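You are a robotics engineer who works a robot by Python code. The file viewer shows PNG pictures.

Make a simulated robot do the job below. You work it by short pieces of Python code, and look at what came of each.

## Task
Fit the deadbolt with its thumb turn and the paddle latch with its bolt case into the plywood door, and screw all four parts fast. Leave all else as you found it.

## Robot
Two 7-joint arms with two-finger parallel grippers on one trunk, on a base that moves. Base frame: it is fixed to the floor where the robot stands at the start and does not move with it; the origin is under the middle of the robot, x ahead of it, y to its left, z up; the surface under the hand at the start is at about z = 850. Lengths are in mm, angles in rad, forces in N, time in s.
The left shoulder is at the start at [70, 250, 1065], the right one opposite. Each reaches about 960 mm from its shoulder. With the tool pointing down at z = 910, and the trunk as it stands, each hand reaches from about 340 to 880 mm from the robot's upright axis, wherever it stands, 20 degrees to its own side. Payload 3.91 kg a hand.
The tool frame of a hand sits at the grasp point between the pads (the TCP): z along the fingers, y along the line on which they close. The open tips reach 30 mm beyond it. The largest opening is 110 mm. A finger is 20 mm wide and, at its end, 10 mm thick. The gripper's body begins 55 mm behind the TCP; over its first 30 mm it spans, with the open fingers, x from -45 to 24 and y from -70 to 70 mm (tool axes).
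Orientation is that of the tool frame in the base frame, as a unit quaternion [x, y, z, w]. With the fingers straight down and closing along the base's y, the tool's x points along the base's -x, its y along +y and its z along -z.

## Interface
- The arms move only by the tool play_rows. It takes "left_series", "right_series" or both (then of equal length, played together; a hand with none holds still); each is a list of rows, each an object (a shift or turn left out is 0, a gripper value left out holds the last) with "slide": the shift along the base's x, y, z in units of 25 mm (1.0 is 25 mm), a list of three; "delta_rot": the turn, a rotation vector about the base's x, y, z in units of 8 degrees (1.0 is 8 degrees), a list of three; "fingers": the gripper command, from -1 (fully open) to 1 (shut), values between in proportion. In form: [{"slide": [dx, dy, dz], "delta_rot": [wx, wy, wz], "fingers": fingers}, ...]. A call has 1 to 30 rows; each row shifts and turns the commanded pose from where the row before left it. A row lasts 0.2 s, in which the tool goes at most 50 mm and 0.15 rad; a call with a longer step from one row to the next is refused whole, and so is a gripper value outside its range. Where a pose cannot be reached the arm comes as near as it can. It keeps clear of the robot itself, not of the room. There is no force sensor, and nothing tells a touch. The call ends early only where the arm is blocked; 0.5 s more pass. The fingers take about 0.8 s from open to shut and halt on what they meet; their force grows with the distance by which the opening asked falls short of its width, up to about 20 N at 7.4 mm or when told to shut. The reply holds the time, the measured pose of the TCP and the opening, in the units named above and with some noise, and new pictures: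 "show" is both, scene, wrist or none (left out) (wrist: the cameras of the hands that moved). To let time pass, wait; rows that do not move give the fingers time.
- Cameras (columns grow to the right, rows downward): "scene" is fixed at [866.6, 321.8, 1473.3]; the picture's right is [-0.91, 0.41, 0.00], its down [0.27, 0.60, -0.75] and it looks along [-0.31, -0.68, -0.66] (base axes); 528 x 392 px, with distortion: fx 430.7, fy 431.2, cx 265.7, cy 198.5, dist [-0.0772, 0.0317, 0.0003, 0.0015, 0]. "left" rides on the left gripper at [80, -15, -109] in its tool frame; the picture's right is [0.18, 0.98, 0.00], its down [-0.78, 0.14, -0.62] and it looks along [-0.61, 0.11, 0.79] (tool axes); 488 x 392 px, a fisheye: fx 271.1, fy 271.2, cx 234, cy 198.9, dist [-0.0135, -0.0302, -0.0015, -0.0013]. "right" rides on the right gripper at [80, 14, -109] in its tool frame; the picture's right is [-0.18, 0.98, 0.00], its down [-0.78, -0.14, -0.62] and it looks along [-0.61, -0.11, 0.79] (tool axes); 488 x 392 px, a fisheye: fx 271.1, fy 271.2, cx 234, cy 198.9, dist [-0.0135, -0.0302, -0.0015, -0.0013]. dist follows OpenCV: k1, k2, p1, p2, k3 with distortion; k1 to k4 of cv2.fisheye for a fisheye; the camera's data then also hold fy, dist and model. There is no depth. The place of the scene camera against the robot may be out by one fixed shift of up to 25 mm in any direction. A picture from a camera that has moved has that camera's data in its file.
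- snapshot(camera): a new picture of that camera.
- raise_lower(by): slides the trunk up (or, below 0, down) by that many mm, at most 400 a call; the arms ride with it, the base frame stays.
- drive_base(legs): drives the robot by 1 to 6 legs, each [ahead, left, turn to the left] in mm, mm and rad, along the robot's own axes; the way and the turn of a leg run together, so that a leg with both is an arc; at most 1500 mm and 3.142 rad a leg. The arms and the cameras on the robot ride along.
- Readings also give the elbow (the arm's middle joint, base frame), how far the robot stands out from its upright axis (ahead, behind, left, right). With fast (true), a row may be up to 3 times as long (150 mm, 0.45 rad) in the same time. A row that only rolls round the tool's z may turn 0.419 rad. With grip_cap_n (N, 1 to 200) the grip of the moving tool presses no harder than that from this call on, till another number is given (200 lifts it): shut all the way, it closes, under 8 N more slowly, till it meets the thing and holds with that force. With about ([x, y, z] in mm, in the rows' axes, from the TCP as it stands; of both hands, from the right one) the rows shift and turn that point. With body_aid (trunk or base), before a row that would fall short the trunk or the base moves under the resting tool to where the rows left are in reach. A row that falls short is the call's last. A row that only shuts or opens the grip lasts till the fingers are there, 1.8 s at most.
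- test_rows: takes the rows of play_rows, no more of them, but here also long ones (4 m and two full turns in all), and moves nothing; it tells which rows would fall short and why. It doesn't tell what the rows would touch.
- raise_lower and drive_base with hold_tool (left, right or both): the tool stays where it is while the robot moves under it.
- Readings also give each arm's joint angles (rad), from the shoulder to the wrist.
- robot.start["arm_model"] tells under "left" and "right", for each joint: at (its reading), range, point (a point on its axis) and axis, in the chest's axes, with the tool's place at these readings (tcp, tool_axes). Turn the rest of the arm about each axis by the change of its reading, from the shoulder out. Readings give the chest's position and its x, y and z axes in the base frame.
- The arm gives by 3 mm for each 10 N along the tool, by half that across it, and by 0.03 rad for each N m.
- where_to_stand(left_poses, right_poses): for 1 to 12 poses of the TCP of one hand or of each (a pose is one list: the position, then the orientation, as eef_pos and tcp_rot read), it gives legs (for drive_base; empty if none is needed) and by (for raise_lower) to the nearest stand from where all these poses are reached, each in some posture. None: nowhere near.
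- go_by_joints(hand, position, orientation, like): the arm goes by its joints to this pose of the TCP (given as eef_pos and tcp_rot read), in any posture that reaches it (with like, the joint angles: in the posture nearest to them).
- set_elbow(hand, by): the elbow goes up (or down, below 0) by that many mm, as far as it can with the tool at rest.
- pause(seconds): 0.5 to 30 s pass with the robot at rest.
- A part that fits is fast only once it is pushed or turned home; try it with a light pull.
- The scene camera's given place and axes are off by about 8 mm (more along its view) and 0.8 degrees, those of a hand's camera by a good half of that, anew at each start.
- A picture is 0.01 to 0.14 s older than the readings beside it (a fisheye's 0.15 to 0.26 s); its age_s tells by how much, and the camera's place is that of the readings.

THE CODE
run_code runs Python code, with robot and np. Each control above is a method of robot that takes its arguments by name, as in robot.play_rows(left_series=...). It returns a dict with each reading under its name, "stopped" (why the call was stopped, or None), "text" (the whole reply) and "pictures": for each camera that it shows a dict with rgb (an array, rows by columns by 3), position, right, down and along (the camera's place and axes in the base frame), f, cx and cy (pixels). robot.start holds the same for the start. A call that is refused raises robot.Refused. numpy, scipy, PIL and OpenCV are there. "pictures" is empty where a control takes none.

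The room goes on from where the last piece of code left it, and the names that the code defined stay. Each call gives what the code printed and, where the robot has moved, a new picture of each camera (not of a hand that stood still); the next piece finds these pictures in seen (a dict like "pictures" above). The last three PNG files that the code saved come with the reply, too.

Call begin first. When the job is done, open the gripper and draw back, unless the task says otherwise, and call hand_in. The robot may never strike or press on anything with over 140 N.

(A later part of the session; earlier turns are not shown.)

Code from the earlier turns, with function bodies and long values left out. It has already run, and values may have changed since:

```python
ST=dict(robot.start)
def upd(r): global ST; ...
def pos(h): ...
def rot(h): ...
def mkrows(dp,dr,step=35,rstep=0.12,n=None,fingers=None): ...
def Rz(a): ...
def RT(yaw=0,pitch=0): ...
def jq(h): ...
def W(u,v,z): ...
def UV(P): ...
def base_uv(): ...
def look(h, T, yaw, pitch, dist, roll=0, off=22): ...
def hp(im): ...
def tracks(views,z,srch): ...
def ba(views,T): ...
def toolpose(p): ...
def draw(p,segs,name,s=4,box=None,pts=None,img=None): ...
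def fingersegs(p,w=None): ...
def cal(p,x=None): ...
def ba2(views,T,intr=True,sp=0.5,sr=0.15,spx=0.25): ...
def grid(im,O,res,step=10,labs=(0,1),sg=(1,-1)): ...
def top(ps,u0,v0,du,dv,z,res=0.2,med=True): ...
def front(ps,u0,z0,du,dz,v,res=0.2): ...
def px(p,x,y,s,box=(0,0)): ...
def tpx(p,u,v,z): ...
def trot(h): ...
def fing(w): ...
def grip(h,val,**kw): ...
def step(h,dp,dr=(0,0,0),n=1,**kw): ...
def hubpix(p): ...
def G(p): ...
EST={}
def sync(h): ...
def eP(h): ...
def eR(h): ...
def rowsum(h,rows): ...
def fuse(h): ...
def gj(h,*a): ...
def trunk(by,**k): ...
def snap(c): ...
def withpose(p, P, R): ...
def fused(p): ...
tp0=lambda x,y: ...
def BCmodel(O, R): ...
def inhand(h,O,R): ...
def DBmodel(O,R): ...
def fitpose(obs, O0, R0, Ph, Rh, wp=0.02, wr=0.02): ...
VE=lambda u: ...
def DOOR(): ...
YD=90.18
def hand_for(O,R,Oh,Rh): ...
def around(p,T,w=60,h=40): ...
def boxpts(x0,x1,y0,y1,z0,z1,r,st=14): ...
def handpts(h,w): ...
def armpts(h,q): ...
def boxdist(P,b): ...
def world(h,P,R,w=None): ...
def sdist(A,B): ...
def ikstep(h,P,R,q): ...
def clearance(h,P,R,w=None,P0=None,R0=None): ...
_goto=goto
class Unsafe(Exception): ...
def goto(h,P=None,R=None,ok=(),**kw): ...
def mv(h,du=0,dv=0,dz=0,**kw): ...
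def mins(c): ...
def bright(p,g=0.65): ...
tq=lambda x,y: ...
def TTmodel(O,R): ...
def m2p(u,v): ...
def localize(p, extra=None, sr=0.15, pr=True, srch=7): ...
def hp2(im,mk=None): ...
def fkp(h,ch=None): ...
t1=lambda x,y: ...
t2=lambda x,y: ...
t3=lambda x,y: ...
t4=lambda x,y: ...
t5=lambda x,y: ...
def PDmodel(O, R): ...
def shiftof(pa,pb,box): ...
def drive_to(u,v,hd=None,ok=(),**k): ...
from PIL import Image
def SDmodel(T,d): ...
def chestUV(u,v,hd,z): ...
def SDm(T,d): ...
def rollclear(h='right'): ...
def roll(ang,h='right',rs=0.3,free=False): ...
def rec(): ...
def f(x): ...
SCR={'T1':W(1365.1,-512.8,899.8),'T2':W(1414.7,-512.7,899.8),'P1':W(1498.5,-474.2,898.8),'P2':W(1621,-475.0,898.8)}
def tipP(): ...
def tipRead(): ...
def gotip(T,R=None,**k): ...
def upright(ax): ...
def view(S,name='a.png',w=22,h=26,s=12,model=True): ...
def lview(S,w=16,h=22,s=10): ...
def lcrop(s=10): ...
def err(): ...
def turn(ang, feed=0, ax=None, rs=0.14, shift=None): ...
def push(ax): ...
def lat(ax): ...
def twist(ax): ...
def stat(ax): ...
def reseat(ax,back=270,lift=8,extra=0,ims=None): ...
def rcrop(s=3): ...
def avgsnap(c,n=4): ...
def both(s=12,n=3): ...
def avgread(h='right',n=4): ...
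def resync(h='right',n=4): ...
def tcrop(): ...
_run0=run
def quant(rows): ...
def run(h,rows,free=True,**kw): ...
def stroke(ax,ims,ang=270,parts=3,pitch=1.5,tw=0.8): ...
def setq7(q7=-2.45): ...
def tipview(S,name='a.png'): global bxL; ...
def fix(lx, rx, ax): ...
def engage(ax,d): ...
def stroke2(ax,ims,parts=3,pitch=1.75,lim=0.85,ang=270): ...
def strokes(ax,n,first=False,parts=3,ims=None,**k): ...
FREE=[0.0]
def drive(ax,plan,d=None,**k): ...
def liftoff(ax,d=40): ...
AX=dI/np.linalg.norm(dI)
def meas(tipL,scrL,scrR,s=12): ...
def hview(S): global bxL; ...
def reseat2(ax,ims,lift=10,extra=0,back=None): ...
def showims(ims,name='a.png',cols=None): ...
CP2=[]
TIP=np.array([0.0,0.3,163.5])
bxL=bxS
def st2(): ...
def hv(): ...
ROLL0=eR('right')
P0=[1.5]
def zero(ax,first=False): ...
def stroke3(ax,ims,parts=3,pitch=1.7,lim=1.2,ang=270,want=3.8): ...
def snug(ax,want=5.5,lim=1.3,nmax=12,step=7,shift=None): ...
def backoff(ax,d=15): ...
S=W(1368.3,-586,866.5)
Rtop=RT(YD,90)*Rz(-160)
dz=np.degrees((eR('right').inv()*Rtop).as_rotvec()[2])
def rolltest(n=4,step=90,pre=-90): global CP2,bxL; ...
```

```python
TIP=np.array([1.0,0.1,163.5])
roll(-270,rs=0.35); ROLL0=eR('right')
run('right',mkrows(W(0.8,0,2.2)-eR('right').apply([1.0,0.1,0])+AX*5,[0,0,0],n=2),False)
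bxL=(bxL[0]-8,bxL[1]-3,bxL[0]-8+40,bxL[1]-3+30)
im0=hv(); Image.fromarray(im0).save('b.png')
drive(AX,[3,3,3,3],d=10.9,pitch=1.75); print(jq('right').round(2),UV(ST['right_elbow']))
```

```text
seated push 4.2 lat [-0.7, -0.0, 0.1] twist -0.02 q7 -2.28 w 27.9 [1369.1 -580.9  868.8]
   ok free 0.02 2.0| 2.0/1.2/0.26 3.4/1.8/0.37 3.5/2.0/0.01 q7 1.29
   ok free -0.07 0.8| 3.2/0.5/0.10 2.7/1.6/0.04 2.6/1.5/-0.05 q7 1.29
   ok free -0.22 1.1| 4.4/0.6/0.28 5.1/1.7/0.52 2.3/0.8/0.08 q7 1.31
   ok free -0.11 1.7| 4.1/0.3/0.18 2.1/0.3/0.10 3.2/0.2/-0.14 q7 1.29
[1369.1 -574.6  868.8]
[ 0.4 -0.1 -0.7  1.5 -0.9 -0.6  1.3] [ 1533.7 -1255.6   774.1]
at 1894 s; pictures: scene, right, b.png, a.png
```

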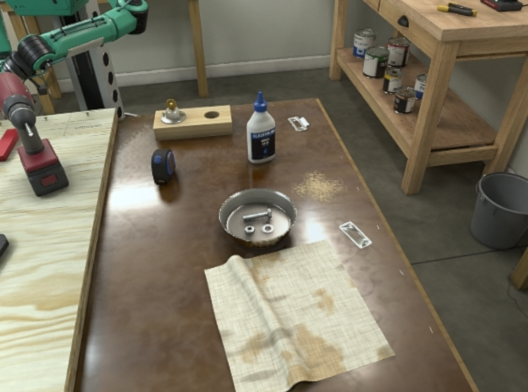

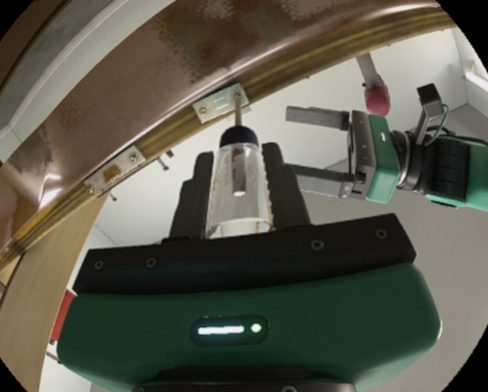

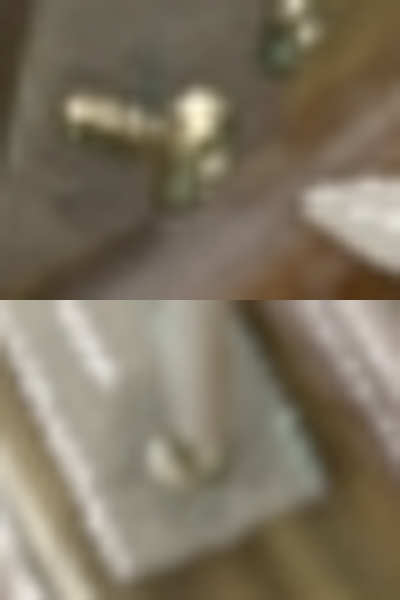

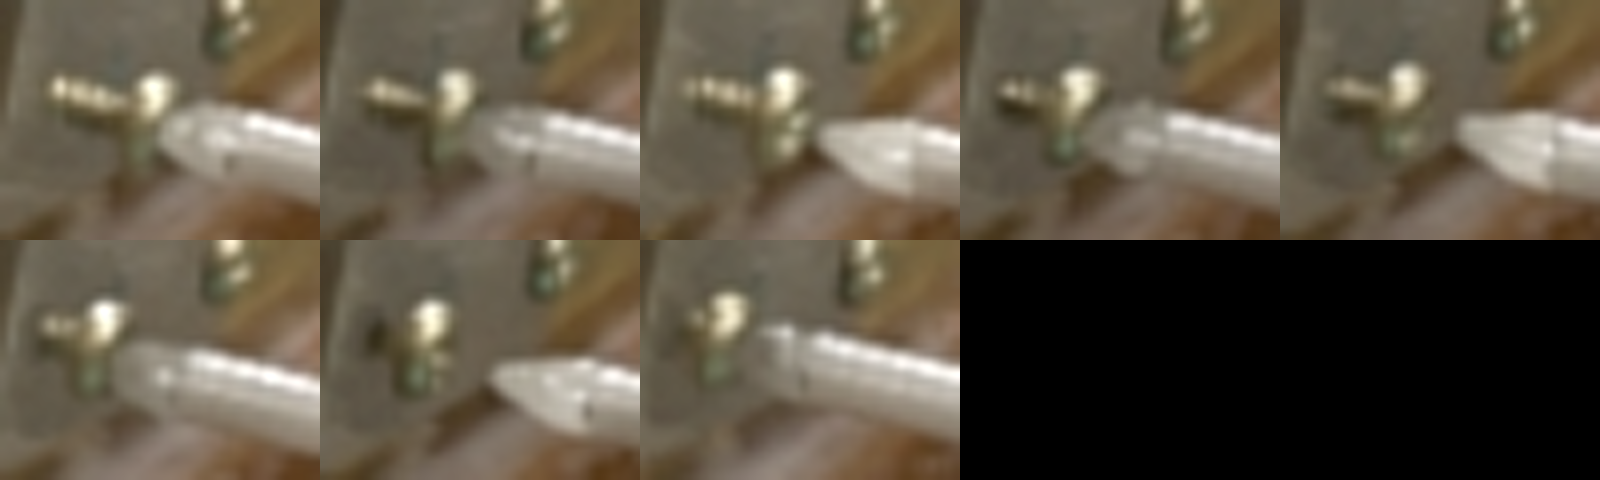

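```python
drive(AX,[6,12,15],pitch=1.6,lim=1.15,want=4.2); print(jq('right').round(2),UV(ST['right_elbow']))
```

```text
ok free -0.25 1.5| 4.0/1.6/0.49 3.5/1.3/0.47 4.2/2.4/0.29 4.1/1.7/0.51 4.8/2.0/0.75 3.9/1.5/0.65 q7 1.30
   ok free -0.41 1.0| 4.4/0.2/0.71 4.2/0.4/0.67 4.5/1.3/0.53 4.7/1.2/0.73 4.5/1.3/0.76 6.1/2.1/0.74 5.6/2.2/0.64 5.4/2.3/0.64 2.3/2.3/0.70 2.7/2.5/0.71 3.0/1.5/0.65 3.3/1.8/0.76 q7 1.31
   tight free -0.39 0.4| 4.2/2.7/-0.06 4.2/2.7/0.02 4.3/3.0/0.28 4.8/1.9/0.13 3.8/3.2/0.04 5.8/3.3/0.37 5.6/3.6/1.02 5.4/3.7/1.17 q7 -0.35
[1368.8 -572.7  867.3]
[ 0.8  0.1 -1.3  1.5 -0.7 -1.  -0.3] [ 1671.7 -1151.5   861.9]
at 1952 s; pictures: scene, right, a.png
```

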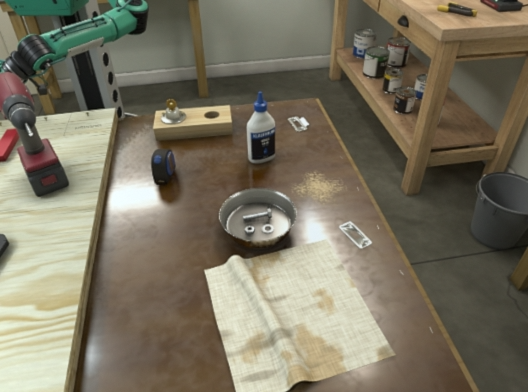

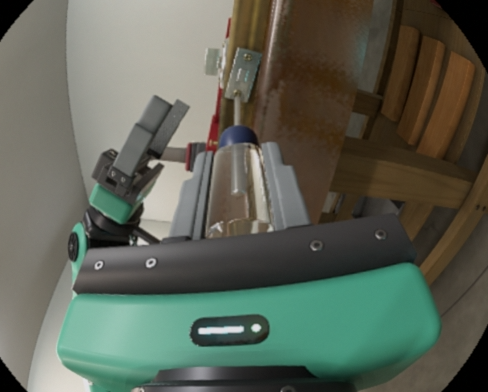

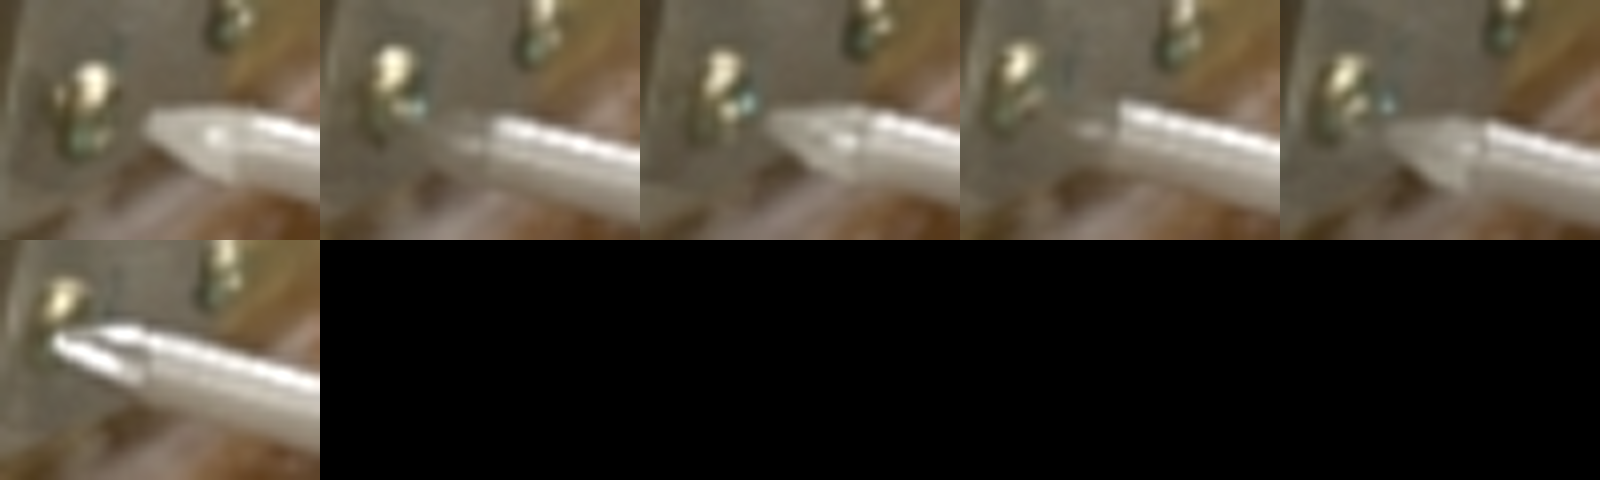

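```python
CARRY={'left':[np.zeros(3),np.zeros(3)],'right':[np.zeros(3),np.zeros(3)]}
def quant(rows,h):
    cp,cw=CARRY[h]; out=[]
    for r in rows:
        r=dict(r)
        if 'slide' in r and np.any(r['slide']):
            s=np.array(r['slide'])*25+cp; q=np.round(s,1); cp=s-q; r['slide']=(q/25).tolist()
        if 'delta_rot' in r and np.any(r['delta_rot']):
            w=np.array(r['delta_rot'])*np.radians(8)+cw; q=np.round(w,3); cw=w-q; r['delta_rot']=(q/np.radians(8)).tolist()
        out.append(r)
    CARRY[h]=[cp,cw]; return out
def run(h,rows,free=True,**kw): return _run0(h,quant(rows,h),free,**kw)
print('axis',UV(eR('right').apply([0,0,1]))*1000, np.degrees(np.arccos(eR('right').apply([0,0,1])@AX)))
snug(AX,shift=W(0.9,0,1.5),lim=1.15,want=5.0)
```

```text
axis [  -4.6 1000.    -3.7] 0.22882806799983635
free -0.42 0.4 push 5.3 lat [0.3, 0.0, 0.7] twist -0.39 q7 -1.56 w 27.9
5.0/0.04 4.9/0.72 6.0/0.73 5.2/0.85 6.3/0.96 6.3/1.14 6.3/1.10 6.2/1.08 6.3/1.13 6.3/1.33
push 0.9 lat [0.4, 0.0, 0.9] twist -0.51 q7 -0.66 w 27.9
at 1968 s; pictures: scene, right, a.png
```

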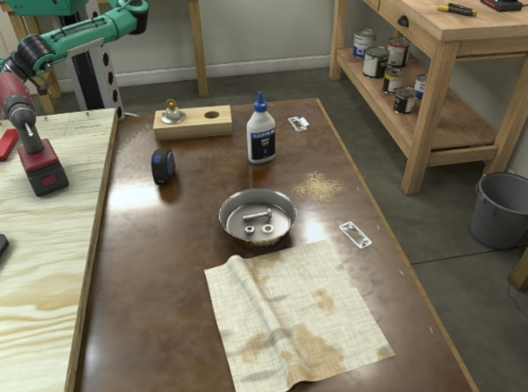

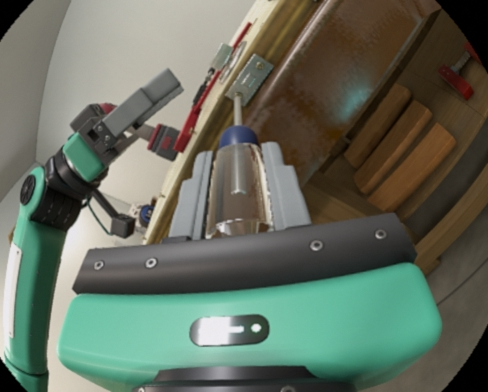

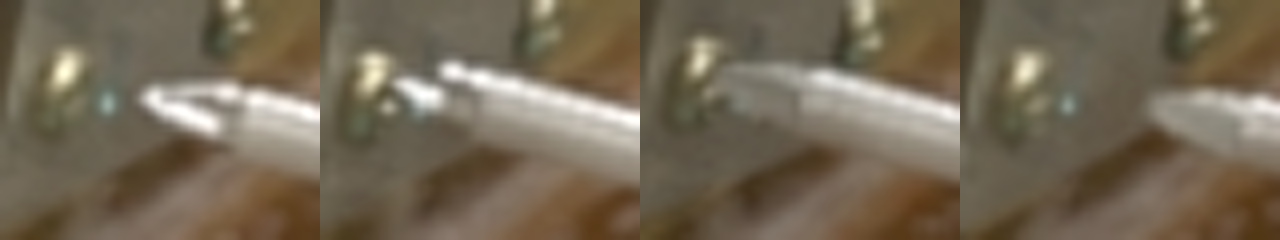

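```python
backoff(AX,25)
S=W(1514.5,-586,867.5)
gotip(S-AX*28,Rtop,step=25,ok=('table','door')); print(jq('right').round(2),UV(ST['right_elbow']))
P,R=look('left',S,20,63,180,off=8)
goto('left',eP('left')+[0,0,20],eR('left'))
print(mins(clearance('left',P+[0,0,20],R)))
goto('left',P+[0,0,20],R,step=20); goto('left',P,R,step=10); print(jq('left').round(2))
gotip(S-AX*11,Rtop,step=6,ok=('table','door','paddle')); print(jq('right').round(2),stat(AX),rollclear())
rolltest()
```

```text
right est [1516.5 -778.8  867.5] read-est [ 0.9 -0.7  0.5] rot 0.04 w 27.9
[ 1.   0.5 -1.6  1.7 -0.7 -1.  -1. ] [ 1814.4 -1181.3   943.8]
left est [1329.1 -583.4  967.5] read-est [-0.5  1.   0.8] rot 0.09 w 109.9
{'door': 60, 'thumb': 32, 'paddle': 50}
left est [1475.2 -585.2  967.6] read-est [ 0.3 -0.7 -0.2] rot 0.02 w 109.9
left est [1475.3 -584.2  948.2] read-est [0.7 0.6 0.5] rot 0.01 w 109.9
[ 1.3  0.3 -1.2  1.   1.8 -0.6 -0.7]
right est [1513.6 -760.4  866.5] read-est [-1.3  0.1 -0.2] rot 0.09 w 27.9
[ 1.   0.5 -1.6  1.7 -0.6 -1.  -1. ] push -0.1 lat [-1.2, -0.0, 0.0] twist 0.03 q7 -1.00 w 27.9 {'hands': 56, 'table': 16, 'door': 23, 'paddle': 32}
[-0.9 -0.   0.3] [ 0.6 -0.6 -0.1] -2.244
[0.3 0.  0.9] [-0.7  0.3 -1.8] -1.005
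[ 0.9  0.  -0.3] [-0.   0.7 -0.1] 0.19
[-0.3 -0.  -0.9] [-1.1  0.4 -0.2] 1.084
at 1985 s; pictures: scene, right, left, a.png
```

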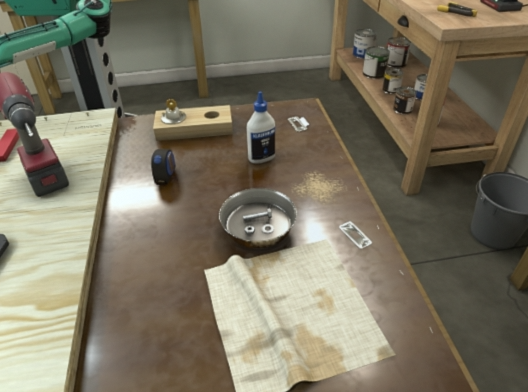

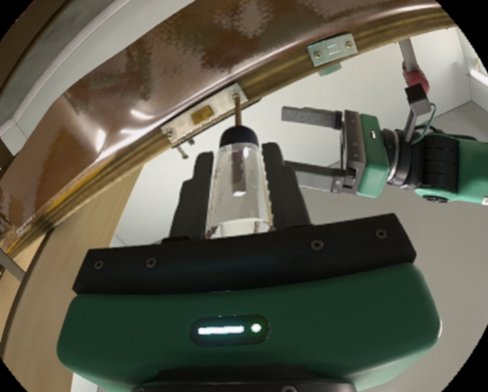

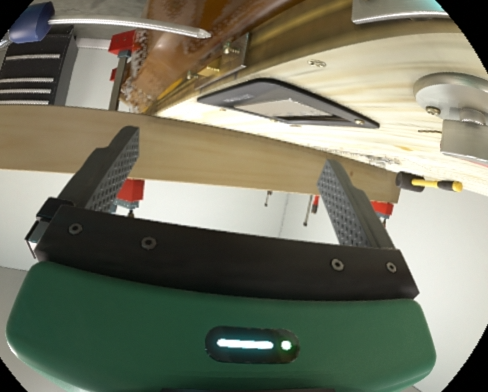

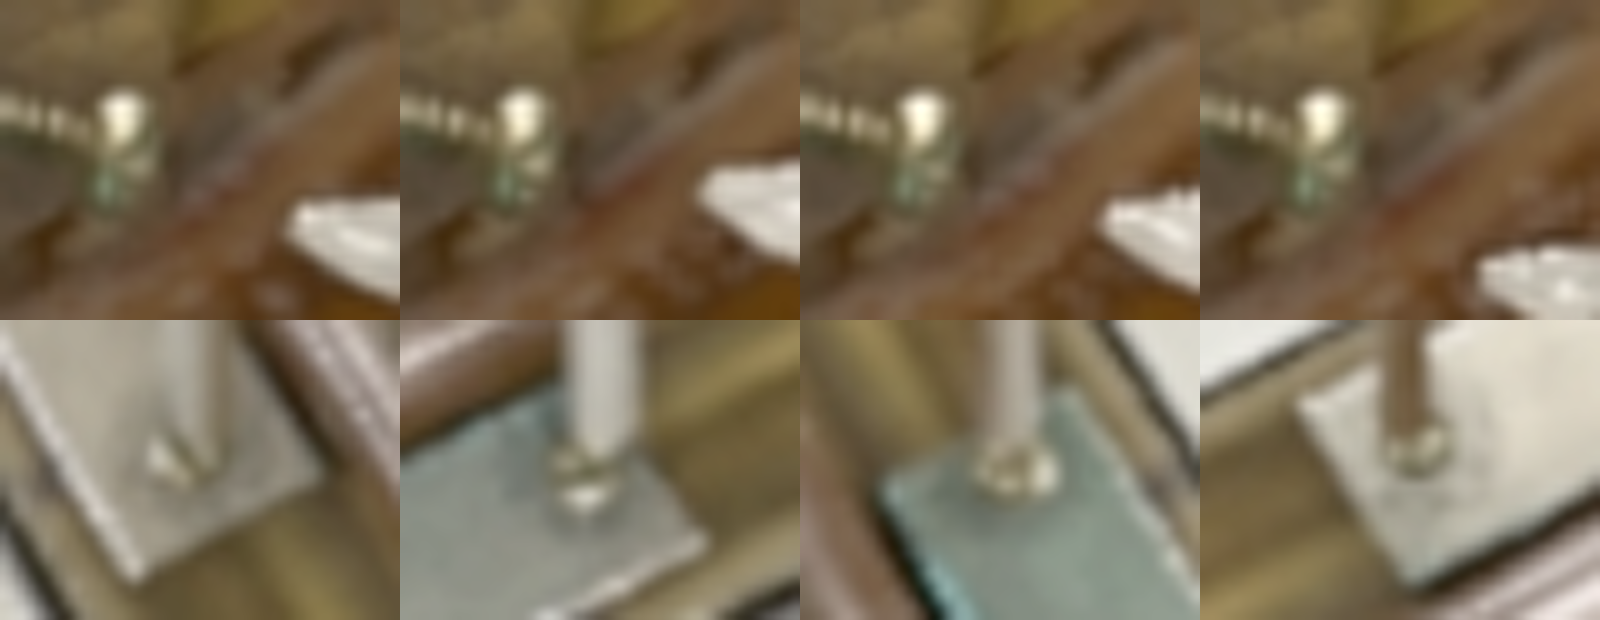

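```python
TIP=np.array([2.6,0.0,163.5])
roll(-270,rs=0.35); ROLL0=eR('right')
run('right',mkrows(W(1.5,0,1.4)-eR('right').apply([2.6,0.0,0])+AX*5,[0,0,0],n=2),False)
bxL=(bxL[0]-8,bxL[1],bxL[0]-8+40,bxL[1]+30)
im0=hv(); Image.fromarray(im0).save('b.png')
drive(AX,[3,3,3,3],d=10.8,pitch=1.75,want=4.0); print(jq('right').round(2),UV(ST['right_elbow']))
```

```text
seated push 1.3 lat [0.4, 0.0, -1.2] twist -0.03 q7 -2.23 w 27.9 [1514.3 -581.1  867.4]
   ok free -0.11 -1.2| 3.6/1.3/0.02 4.0/1.4/0.21 3.2/1.6/0.05 q7 1.06
   ok free -0.17 -0.7| 2.7/0.4/0.11 3.7/1.7/-0.25 3.6/2.1/0.11 q7 1.08
   ok free -0.19 -0.6| 4.2/1.0/-0.18 3.7/1.2/0.07 2.6/0.7/-0.03 q7 1.03
   ok free -0.32 0.0| 3.5/0.1/0.37 5.0/0.5/0.40 3.3/1.1/0.23 q7 1.03
[1514.4 -574.1  867.1]
[ 0.4  0.1 -0.5  1.6 -0.5 -0.4  1. ] [ 1611.9 -1272.9   764.8]
at 2054 s; pictures: scene, right, b.png, a.png
```

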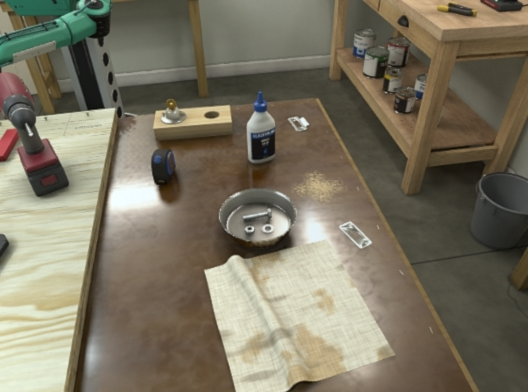

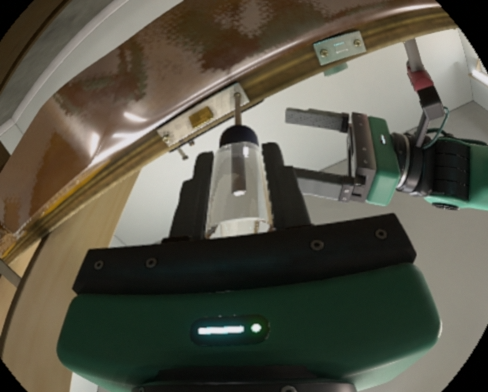

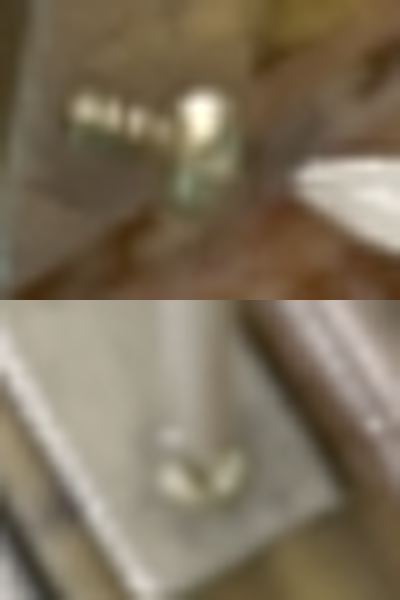

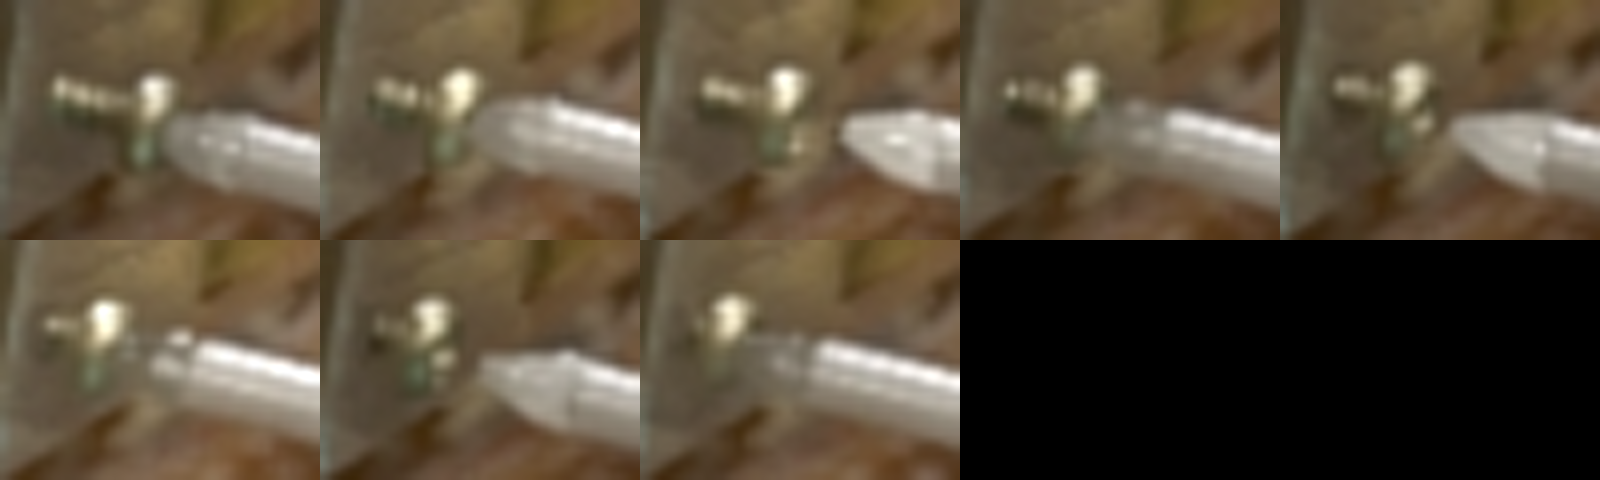

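```python
drive(AX,[6,12,15],pitch=1.6,lim=1.1,want=4.2); print(jq('right').round(2),UV(ST['right_elbow']))
```

```text
ok free -0.42 -0.6| 3.9/1.6/0.14 3.8/1.3/0.45 3.5/1.0/0.22 4.0/1.5/0.35 4.3/2.0/0.63 4.7/1.5/0.44 q7 1.06
   tight free -0.67 -0.7| 5.7/1.0/0.77 4.0/1.3/0.40 5.1/2.9/0.88 4.0/1.9/0.95 4.0/1.7/0.98 4.0/1.1/0.76 5.0/1.0/1.27 q7 -0.09
[1514.4 -571.6  867.2]
[ 0.8  0.4 -1.2  1.6 -0.7 -0.8 -0.1] [ 1763.7 -1204.4   869.6]
at 2089 s; pictures: scene, right, a.png
```

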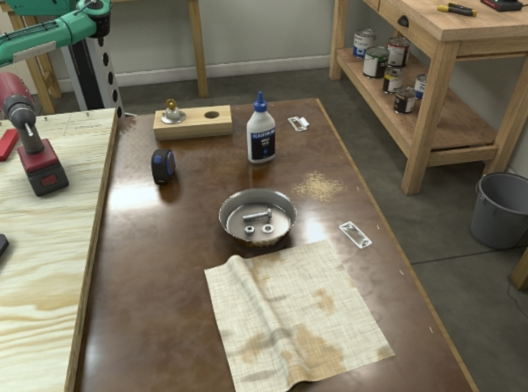

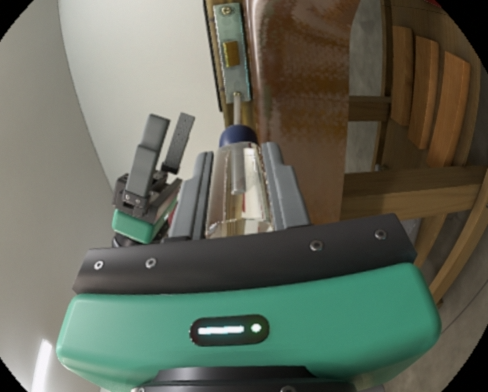

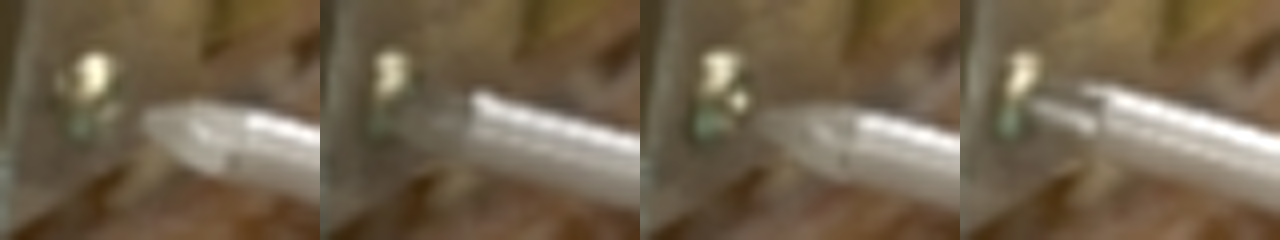

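```python
ims=[]; out=[]
def lc2():
    upd(robot.pause(seconds=0.5)); p=avgsnap('left',2); return draw(cal(p),[],None,10,box=(bxL[0],bxL[1]+2,bxL[0]+26,bxL[1]+24),img=bright(p,0.85))
ims.append(lc2())
for i in range(6):
    turn(12,0.05,AX); out.append('%.1f/%.2f'%(push(AX)-P0[0],twist(AX)-FREE[0])); ims.append(lc2())
print(out); showims(ims)
```

```text
['5.1/1.05', '5.1/1.10', '3.8/1.54', '3.9/1.24', '4.0/1.14', '4.6/1.33']
at 2097 s; pictures: scene, right, a.png
```

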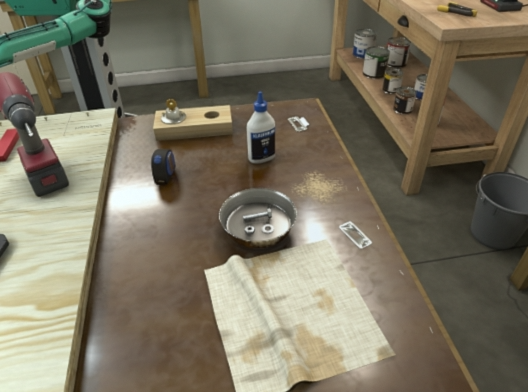

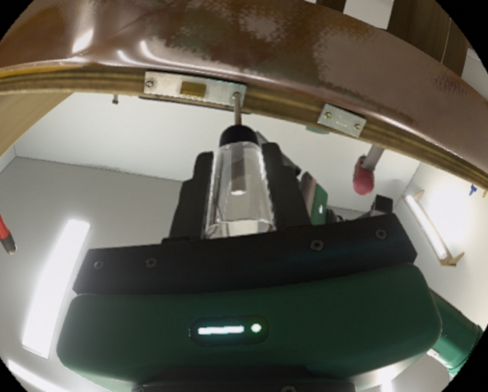

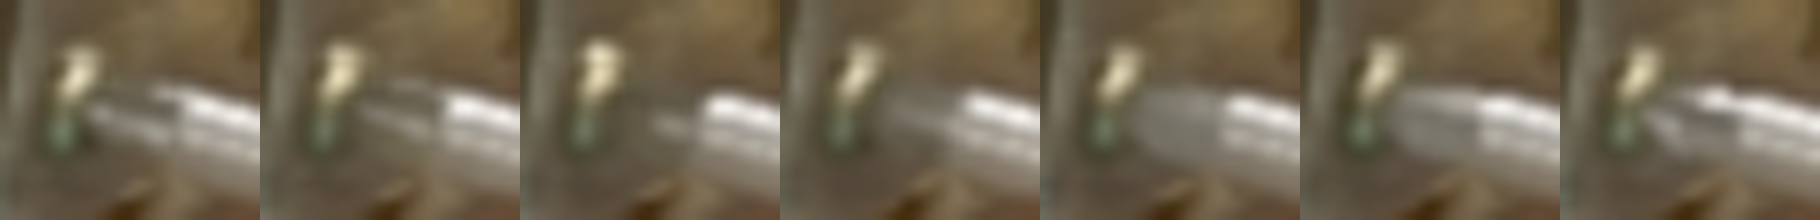

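```python
turn(-3,0,AX); backoff(AX,42)
bu,bv,bh=base_uv()
print(UV(tipP()))
goto('left',eP('left')+[0,0,25],eR('left'))
gotip(tipP()-AX*15,Rtop,ok=('table','door'))
drive_to(bu+60,bv,ok=())
S=W(1605.8,-586,867.5)
gotip(S-AX*30,Rtop,step=20,ok=('table','door')); print(jq('right').round(2),UV(ST['right_elbow']))
P,R=look('left',S,22,60,180,off=8)
print(mins(clearance('left',P+[0,0,20],R)))
goto('left',P+[0,0,20],R,step=20); goto('left',P,R,step=10); print(jq('left').round(2))
gotip(S-AX*10,Rtop,step=6,ok=('table','door','paddle')); print(jq('right').round(2),stat(AX),rollclear())
rolltest()
```

```text
[1513.4 -612.2  866.5]
left est [1474.8 -584.3  972.8] read-est [-1.1 -0.5 -1. ] rot 0.01 w 109.9
right est [1514.1 -791.1  862.6] read-est [ 0.1 -0.  -0.1] rot 0.02 w 27.9
base [ 1361.1 -1427.     75.2] stopped None []
right est [1605.5 -779.6  865.5] read-est [ 0.1 -0.   0.3] rot 0.12 w 27.9
[ 1.   0.6 -1.5  1.8 -0.7 -1.  -1. ] [ 1890.1 -1201.7   940.8]
{'door': 61, 'paddle': 48}
left est [1569.4 -584.6  969.2] read-est [-0.5 -0.3 -0.4] rot 0.18 w 109.9
left est [1569.7 -584.6  949.5] read-est [-0.5 -0.5 -0.2] rot 0.28 w 109.9
[ 1.3  0.3 -1.3  0.9  1.7 -0.6 -0.6]
right est [1605.4 -759.9  864.8] read-est [-0.  -0.6 -0.5] rot 0.22 w 27.9
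[ 1.   0.6 -1.5  1.7 -0.7 -0.9 -1. ] push 0.6 lat [-0.6, -0.0, -0.4] twist 0.07 q7 -1.00 w 27.9 {'hands': 58, 'table': 14, 'door': 23, 'paddle': 33}
[-0.9 -0.   0.3] [1.8 1.8 0.6] -2.255
[0.3 0.  0.9] [ 0.9  1.1 -0.6] -0.997
[ 0.9  0.  -0.3] [-0.   0.9 -0.6] 0.187
[-0.3 -0.  -0.9] [ 0.5  0.8 -1.5] 1.012
at 2119 s; pictures: scene, right, left, a.png
```

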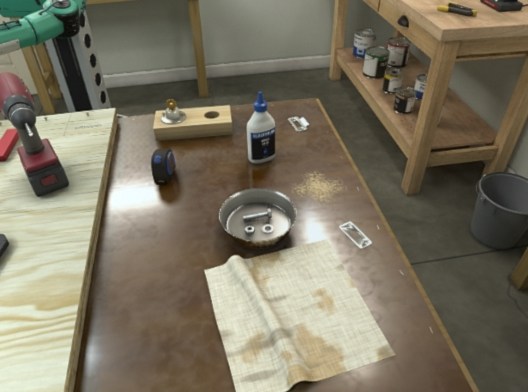

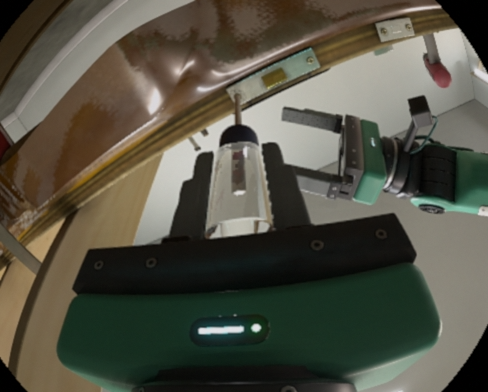

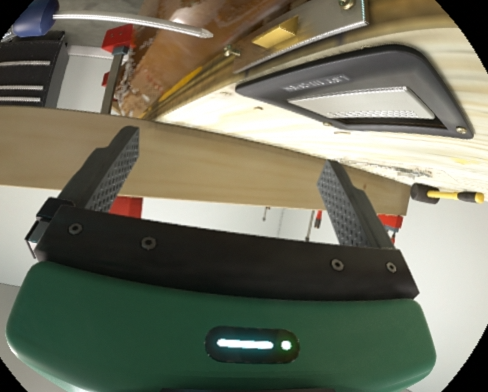

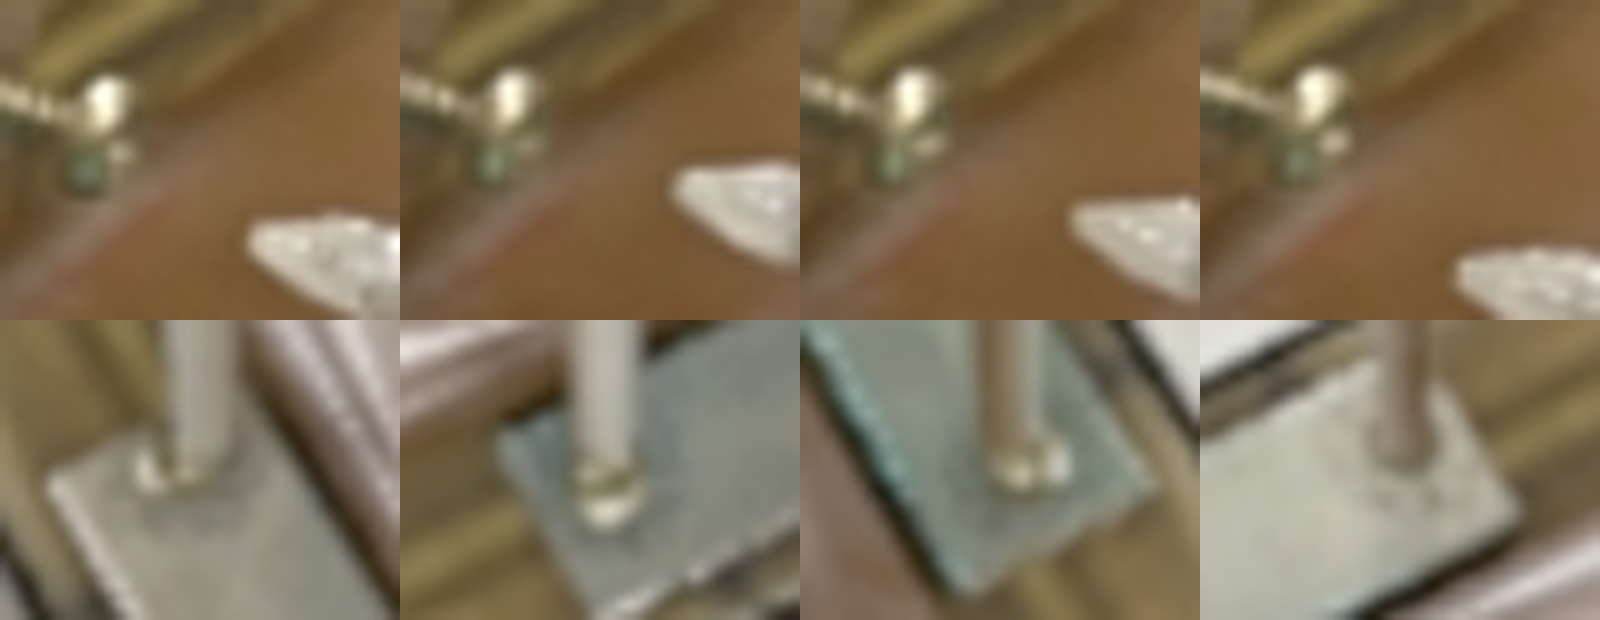

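```python
TIP=np.array([2.8,-0.2,163.5])
roll(-270,rs=0.35); ROLL0=eR('right')
run('right',mkrows(W(0.8,0,3.1)-eR('right').apply([2.8,-0.2,0])+AX*4,[0,0,0],n=2),False)
bxL=(bxL[0]-9,bxL[1]-2,bxL[0]-9+40,bxL[1]+28)
im0=hv(); Image.fromarray(im0).save('b.png')
drive(AX,[3,3,3,3],d=10.9,pitch=1.75,want=4.0); print(jq('right').round(2),UV(ST['right_elbow']))
```

```text
seated push 1.1 lat [0.1, 0.0, -1.1] twist -0.06 q7 -2.23 w 27.9 [1605.5 -581.5  867.5]
   ok free -0.07 -0.2| 1.1/1.7/0.14 3.9/0.9/0.30 3.4/1.0/0.19 q7 0.96
   ok free -0.06 0.2| 5.5/2.3/0.27 0.4/0.6/0.03 2.6/1.8/0.13 q7 0.98
   ok free -0.17 -0.8| 4.5/0.3/0.18 1.7/1.0/0.00 3.4/1.2/0.32 q7 0.98
   ok free -0.29 -0.5| 4.0/2.5/0.37 2.8/1.3/0.33 3.3/1.6/0.23 q7 0.98
[1605.3 -574.6  867.7]
[ 0.4  0.1 -0.5  1.6 -0.4 -0.4  1. ] [ 1689.9 -1278.2   767.9]
at 2186 s; pictures: scene, right, b.png, a.png
```

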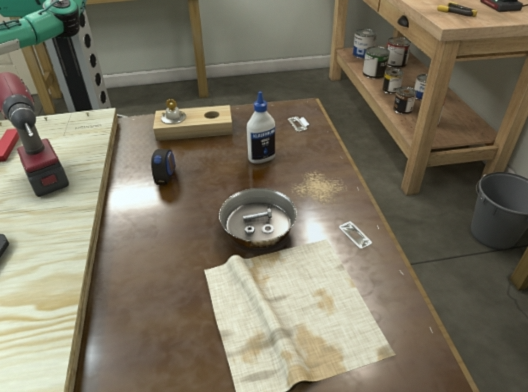

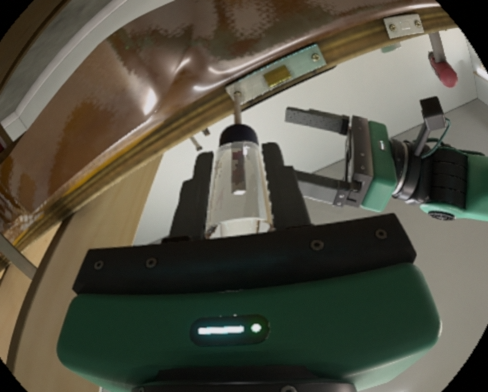

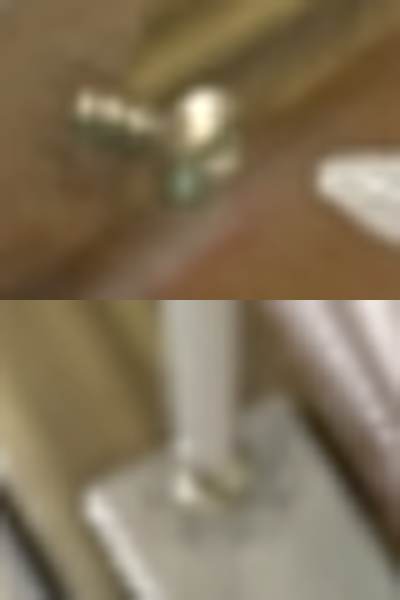

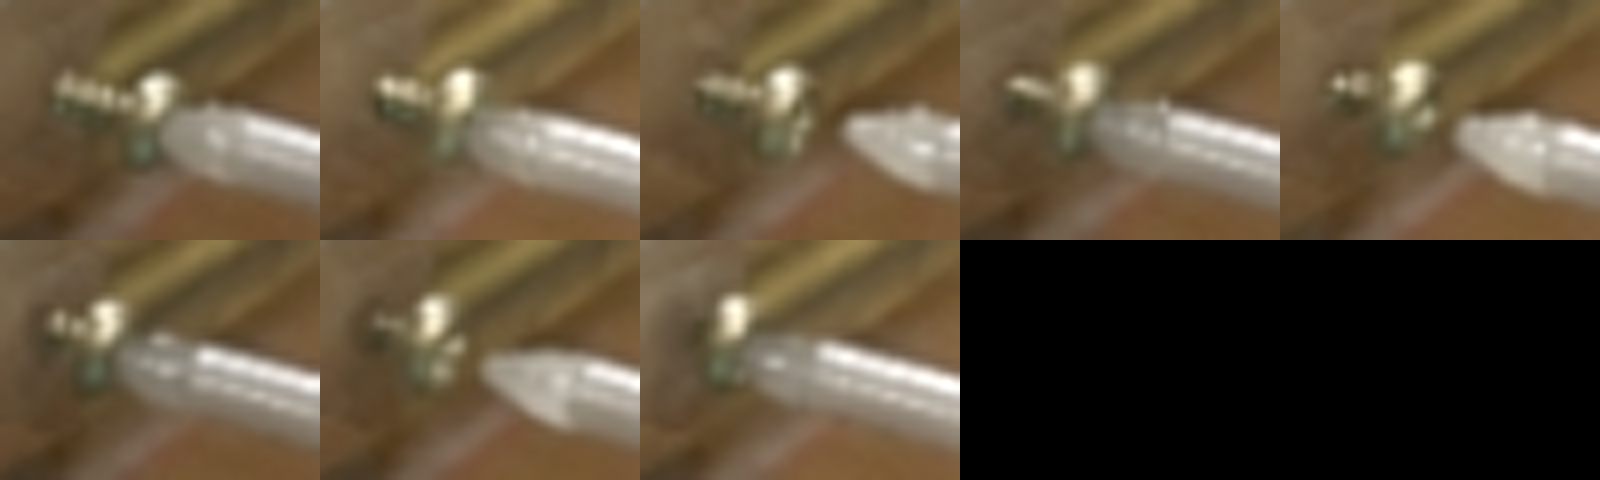

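```python
res=drive(AX,[6,12,15],pitch=1.6,lim=1.1,want=4.2); print(jq('right').round(2),UV(ST['right_elbow']))
if res=='tight' and jq('right')[6]<1.2:
    ims=[lc2()]; out=[]
    for i in range(4):
        turn(12,0.05,AX); out.append('%.1f/%.2f'%(push(AX)-P0[0],twist(AX)-FREE[0])); ims.append(lc2())
    print(out); showims(ims,'b.png')
```

```text
ok free -0.34 -0.8| 5.7/0.8/0.92 3.4/1.0/0.44 4.7/1.6/0.87 5.0/2.3/0.49 3.8/2.0/0.68 4.7/1.6/0.89 q7 0.96
   tight free -0.40 -1.1| 3.6/2.5/0.55 4.2/2.5/0.71 5.3/1.8/0.57 4.0/0.4/0.53 4.4/0.0/0.58 4.9/0.6/0.78 4.4/0.9/0.63 3.3/0.8/0.85 4.7/1.2/0.55 3.0/0.6/1.41 q7 0.62
[1605.4 -573.9  867.6]
[ 0.5  0.3 -0.7  1.6 -0.6 -0.6  0.6] [ 1763.  -1256.8   794.4]
['3.1/1.33', '3.0/1.07', '5.0/1.28', '1.3/-0.19']
at 2229 s; pictures: scene, right, a.png, b.png
```

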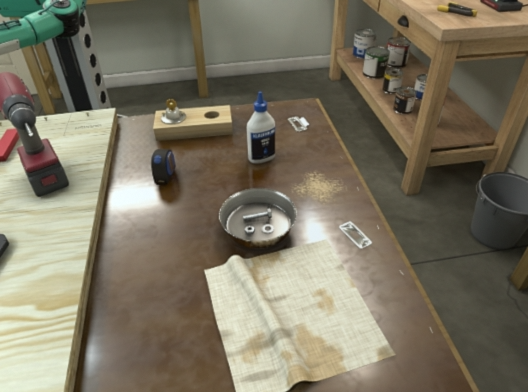

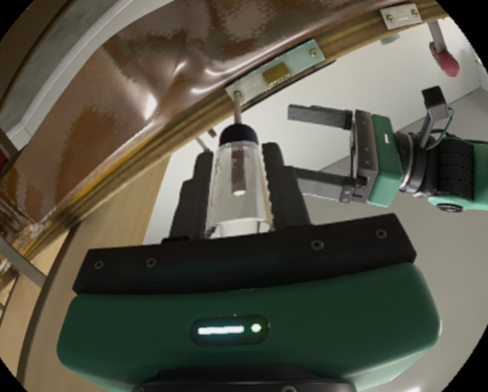

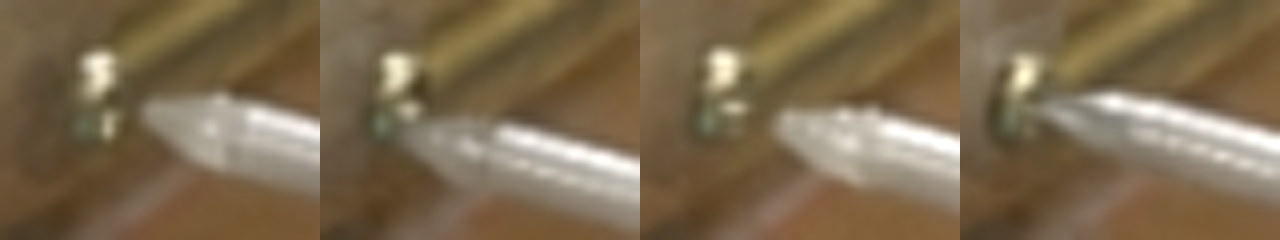

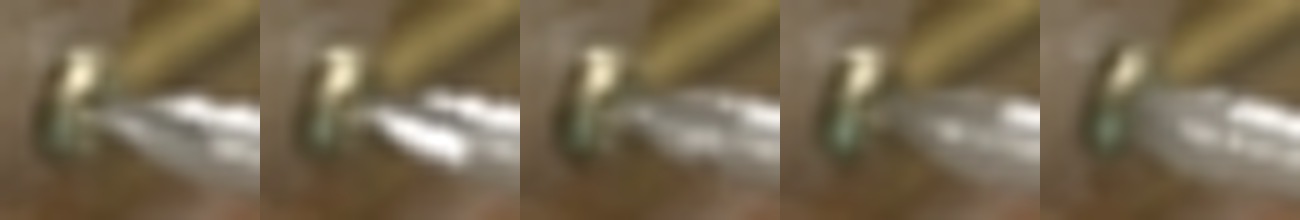

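```python
backoff(AX,45)
roll(-180,rs=0.3,free=True)
gotip(W(1640,-690,880),Rtop,step=20,ok=('table','door'))
print(jq('right').round(2),UV(ST['right_elbow']))
INS={}
goto('left',eP('left')+[0,0,20],eR('left'))
for k in('B2','B1','D2','D1'):
    Sx=SCR[k]+AX*9
    P,R=look('left',Sx,2,58,128,off=4)
    P=P+[0,0,4]
    c=mins(clearance('left',P,R)); print(k,c)
    if min(list(c.values())+[99])<8:
        P=P+[0,0,10]; print(mins(clearance('left',P,R)))
    goto('left',P,R,step=15,quiet=True)
    upd(robot.pause(seconds=0.5)); INS[k]=avgsnap('left',4)
ims=[draw(cal(INS[k]),[],None,8,box=around(INS[k],SCR[k]+AX*9,30,30),img=bright(INS[k],0.8)) for k in('D1','D2','B1','B2')]
Image.fromarray(np.hstack(ims)).save('a.png')
```

```text
right est [1638.2 -853.3  876.9] read-est [-1.2  0.2 -0.3] rot 0.12 w 27.9
[ 0.9  0.8 -1.5  2.  -0.7 -1.  -1. ] [ 1935.2 -1254.6   947.9]
left est [1569.7 -584.8  969.2] read-est [ 0.  -0.6 -0.6] rot 0.08 w 109.9
B2 {'table': 46, 'door': 10, 'thumb': 26, 'paddle': 5}
{'table': 56, 'door': 20, 'thumb': 30, 'paddle': 12}
STOP None ['left hand out of reach, approached as far as the arm can: row 4 (row 4: the arm is stretched; short by 10.0 mm and 0.052 rad)']
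Traceback (most recent call last):
  File "code62", line 47, in goto
    return _goto(h,P,R,**kw)
  File "code43", line 27, in goto
    r=run(h,mkrows(dp,dr,step,rstep,n),free,**kw)
  File "code189", line 12, in run
    def run(h,rows,free=True,**kw): return _run0(h,quant(rows,h),free,**kw)
                                           ~~~~~^^^^^^^^^^^^^^^^^^^^^^^^^^^
  File "code43", line 20, in run
    print('STOP',r['stopped'],[l for l in r['text'].split('\n') if 'reach' in l or 'block' in l or 'stop' in l or 'back' in l]); sync(h); raise Short()
                                                                                                                                          ^^^^^^^^^^^^^
Short
at 2237 s; pictures: scene, right, left
```

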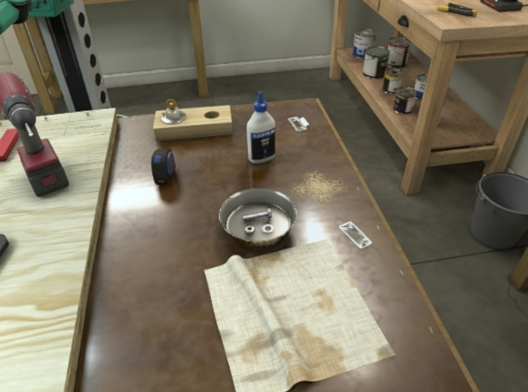

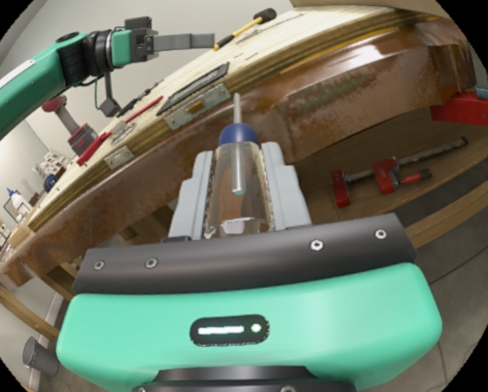

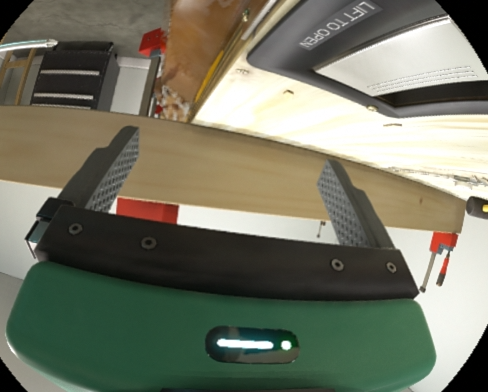

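```python
INS['B2']=avgsnap('left',4)
for k in('B1','D2','D1'):
    Sx=SCR[k]+AX*9
    P,R=look('left',Sx,4,58,132,off=4)
    P=P+[0,0,6]
    c=mins(clearance('left',P,R)); print(k,c)
    while min(list(c.values())+[99])<10 and P[2]<990:
        P=P+[0,0,6]; c=mins(clearance('left',P,R))
    print(c,UV(P))
    goto('left',P,R,step=15,quiet=True)
    upd(robot.pause(seconds=0.5)); INS[k]=avgsnap('left',4)
ims=[draw(cal(INS[k]),[],None,8,box=around(INS[k],SCR[k]+AX*9,30,30),img=bright(INS[k],0.8)) for k in('D1','D2','B1','B2')]
Image.fromarray(np.hstack(ims)).save('a.png')
```

```text
B1 {'table': 50, 'door': 14, 'thumb': 16, 'paddle': 23}
{'table': 50, 'door': 14, 'thumb': 16, 'paddle': 23} [1531.7 -560.8  945.1]
D2 {'table': 50, 'door': 14, 'thumb': 16, 'paddle': 23}
{'table': 50, 'door': 14, 'thumb': 16, 'paddle': 23} [1428.1 -560.8  944.8]
D1 {'table': 50, 'door': 14, 'thumb': 7, 'paddle': 62}
{'table': 52, 'door': 16, 'thumb': 10, 'paddle': 63} [1386.5 -560.8  950.8]
at 2244 s; pictures: scene, left, a.png
```

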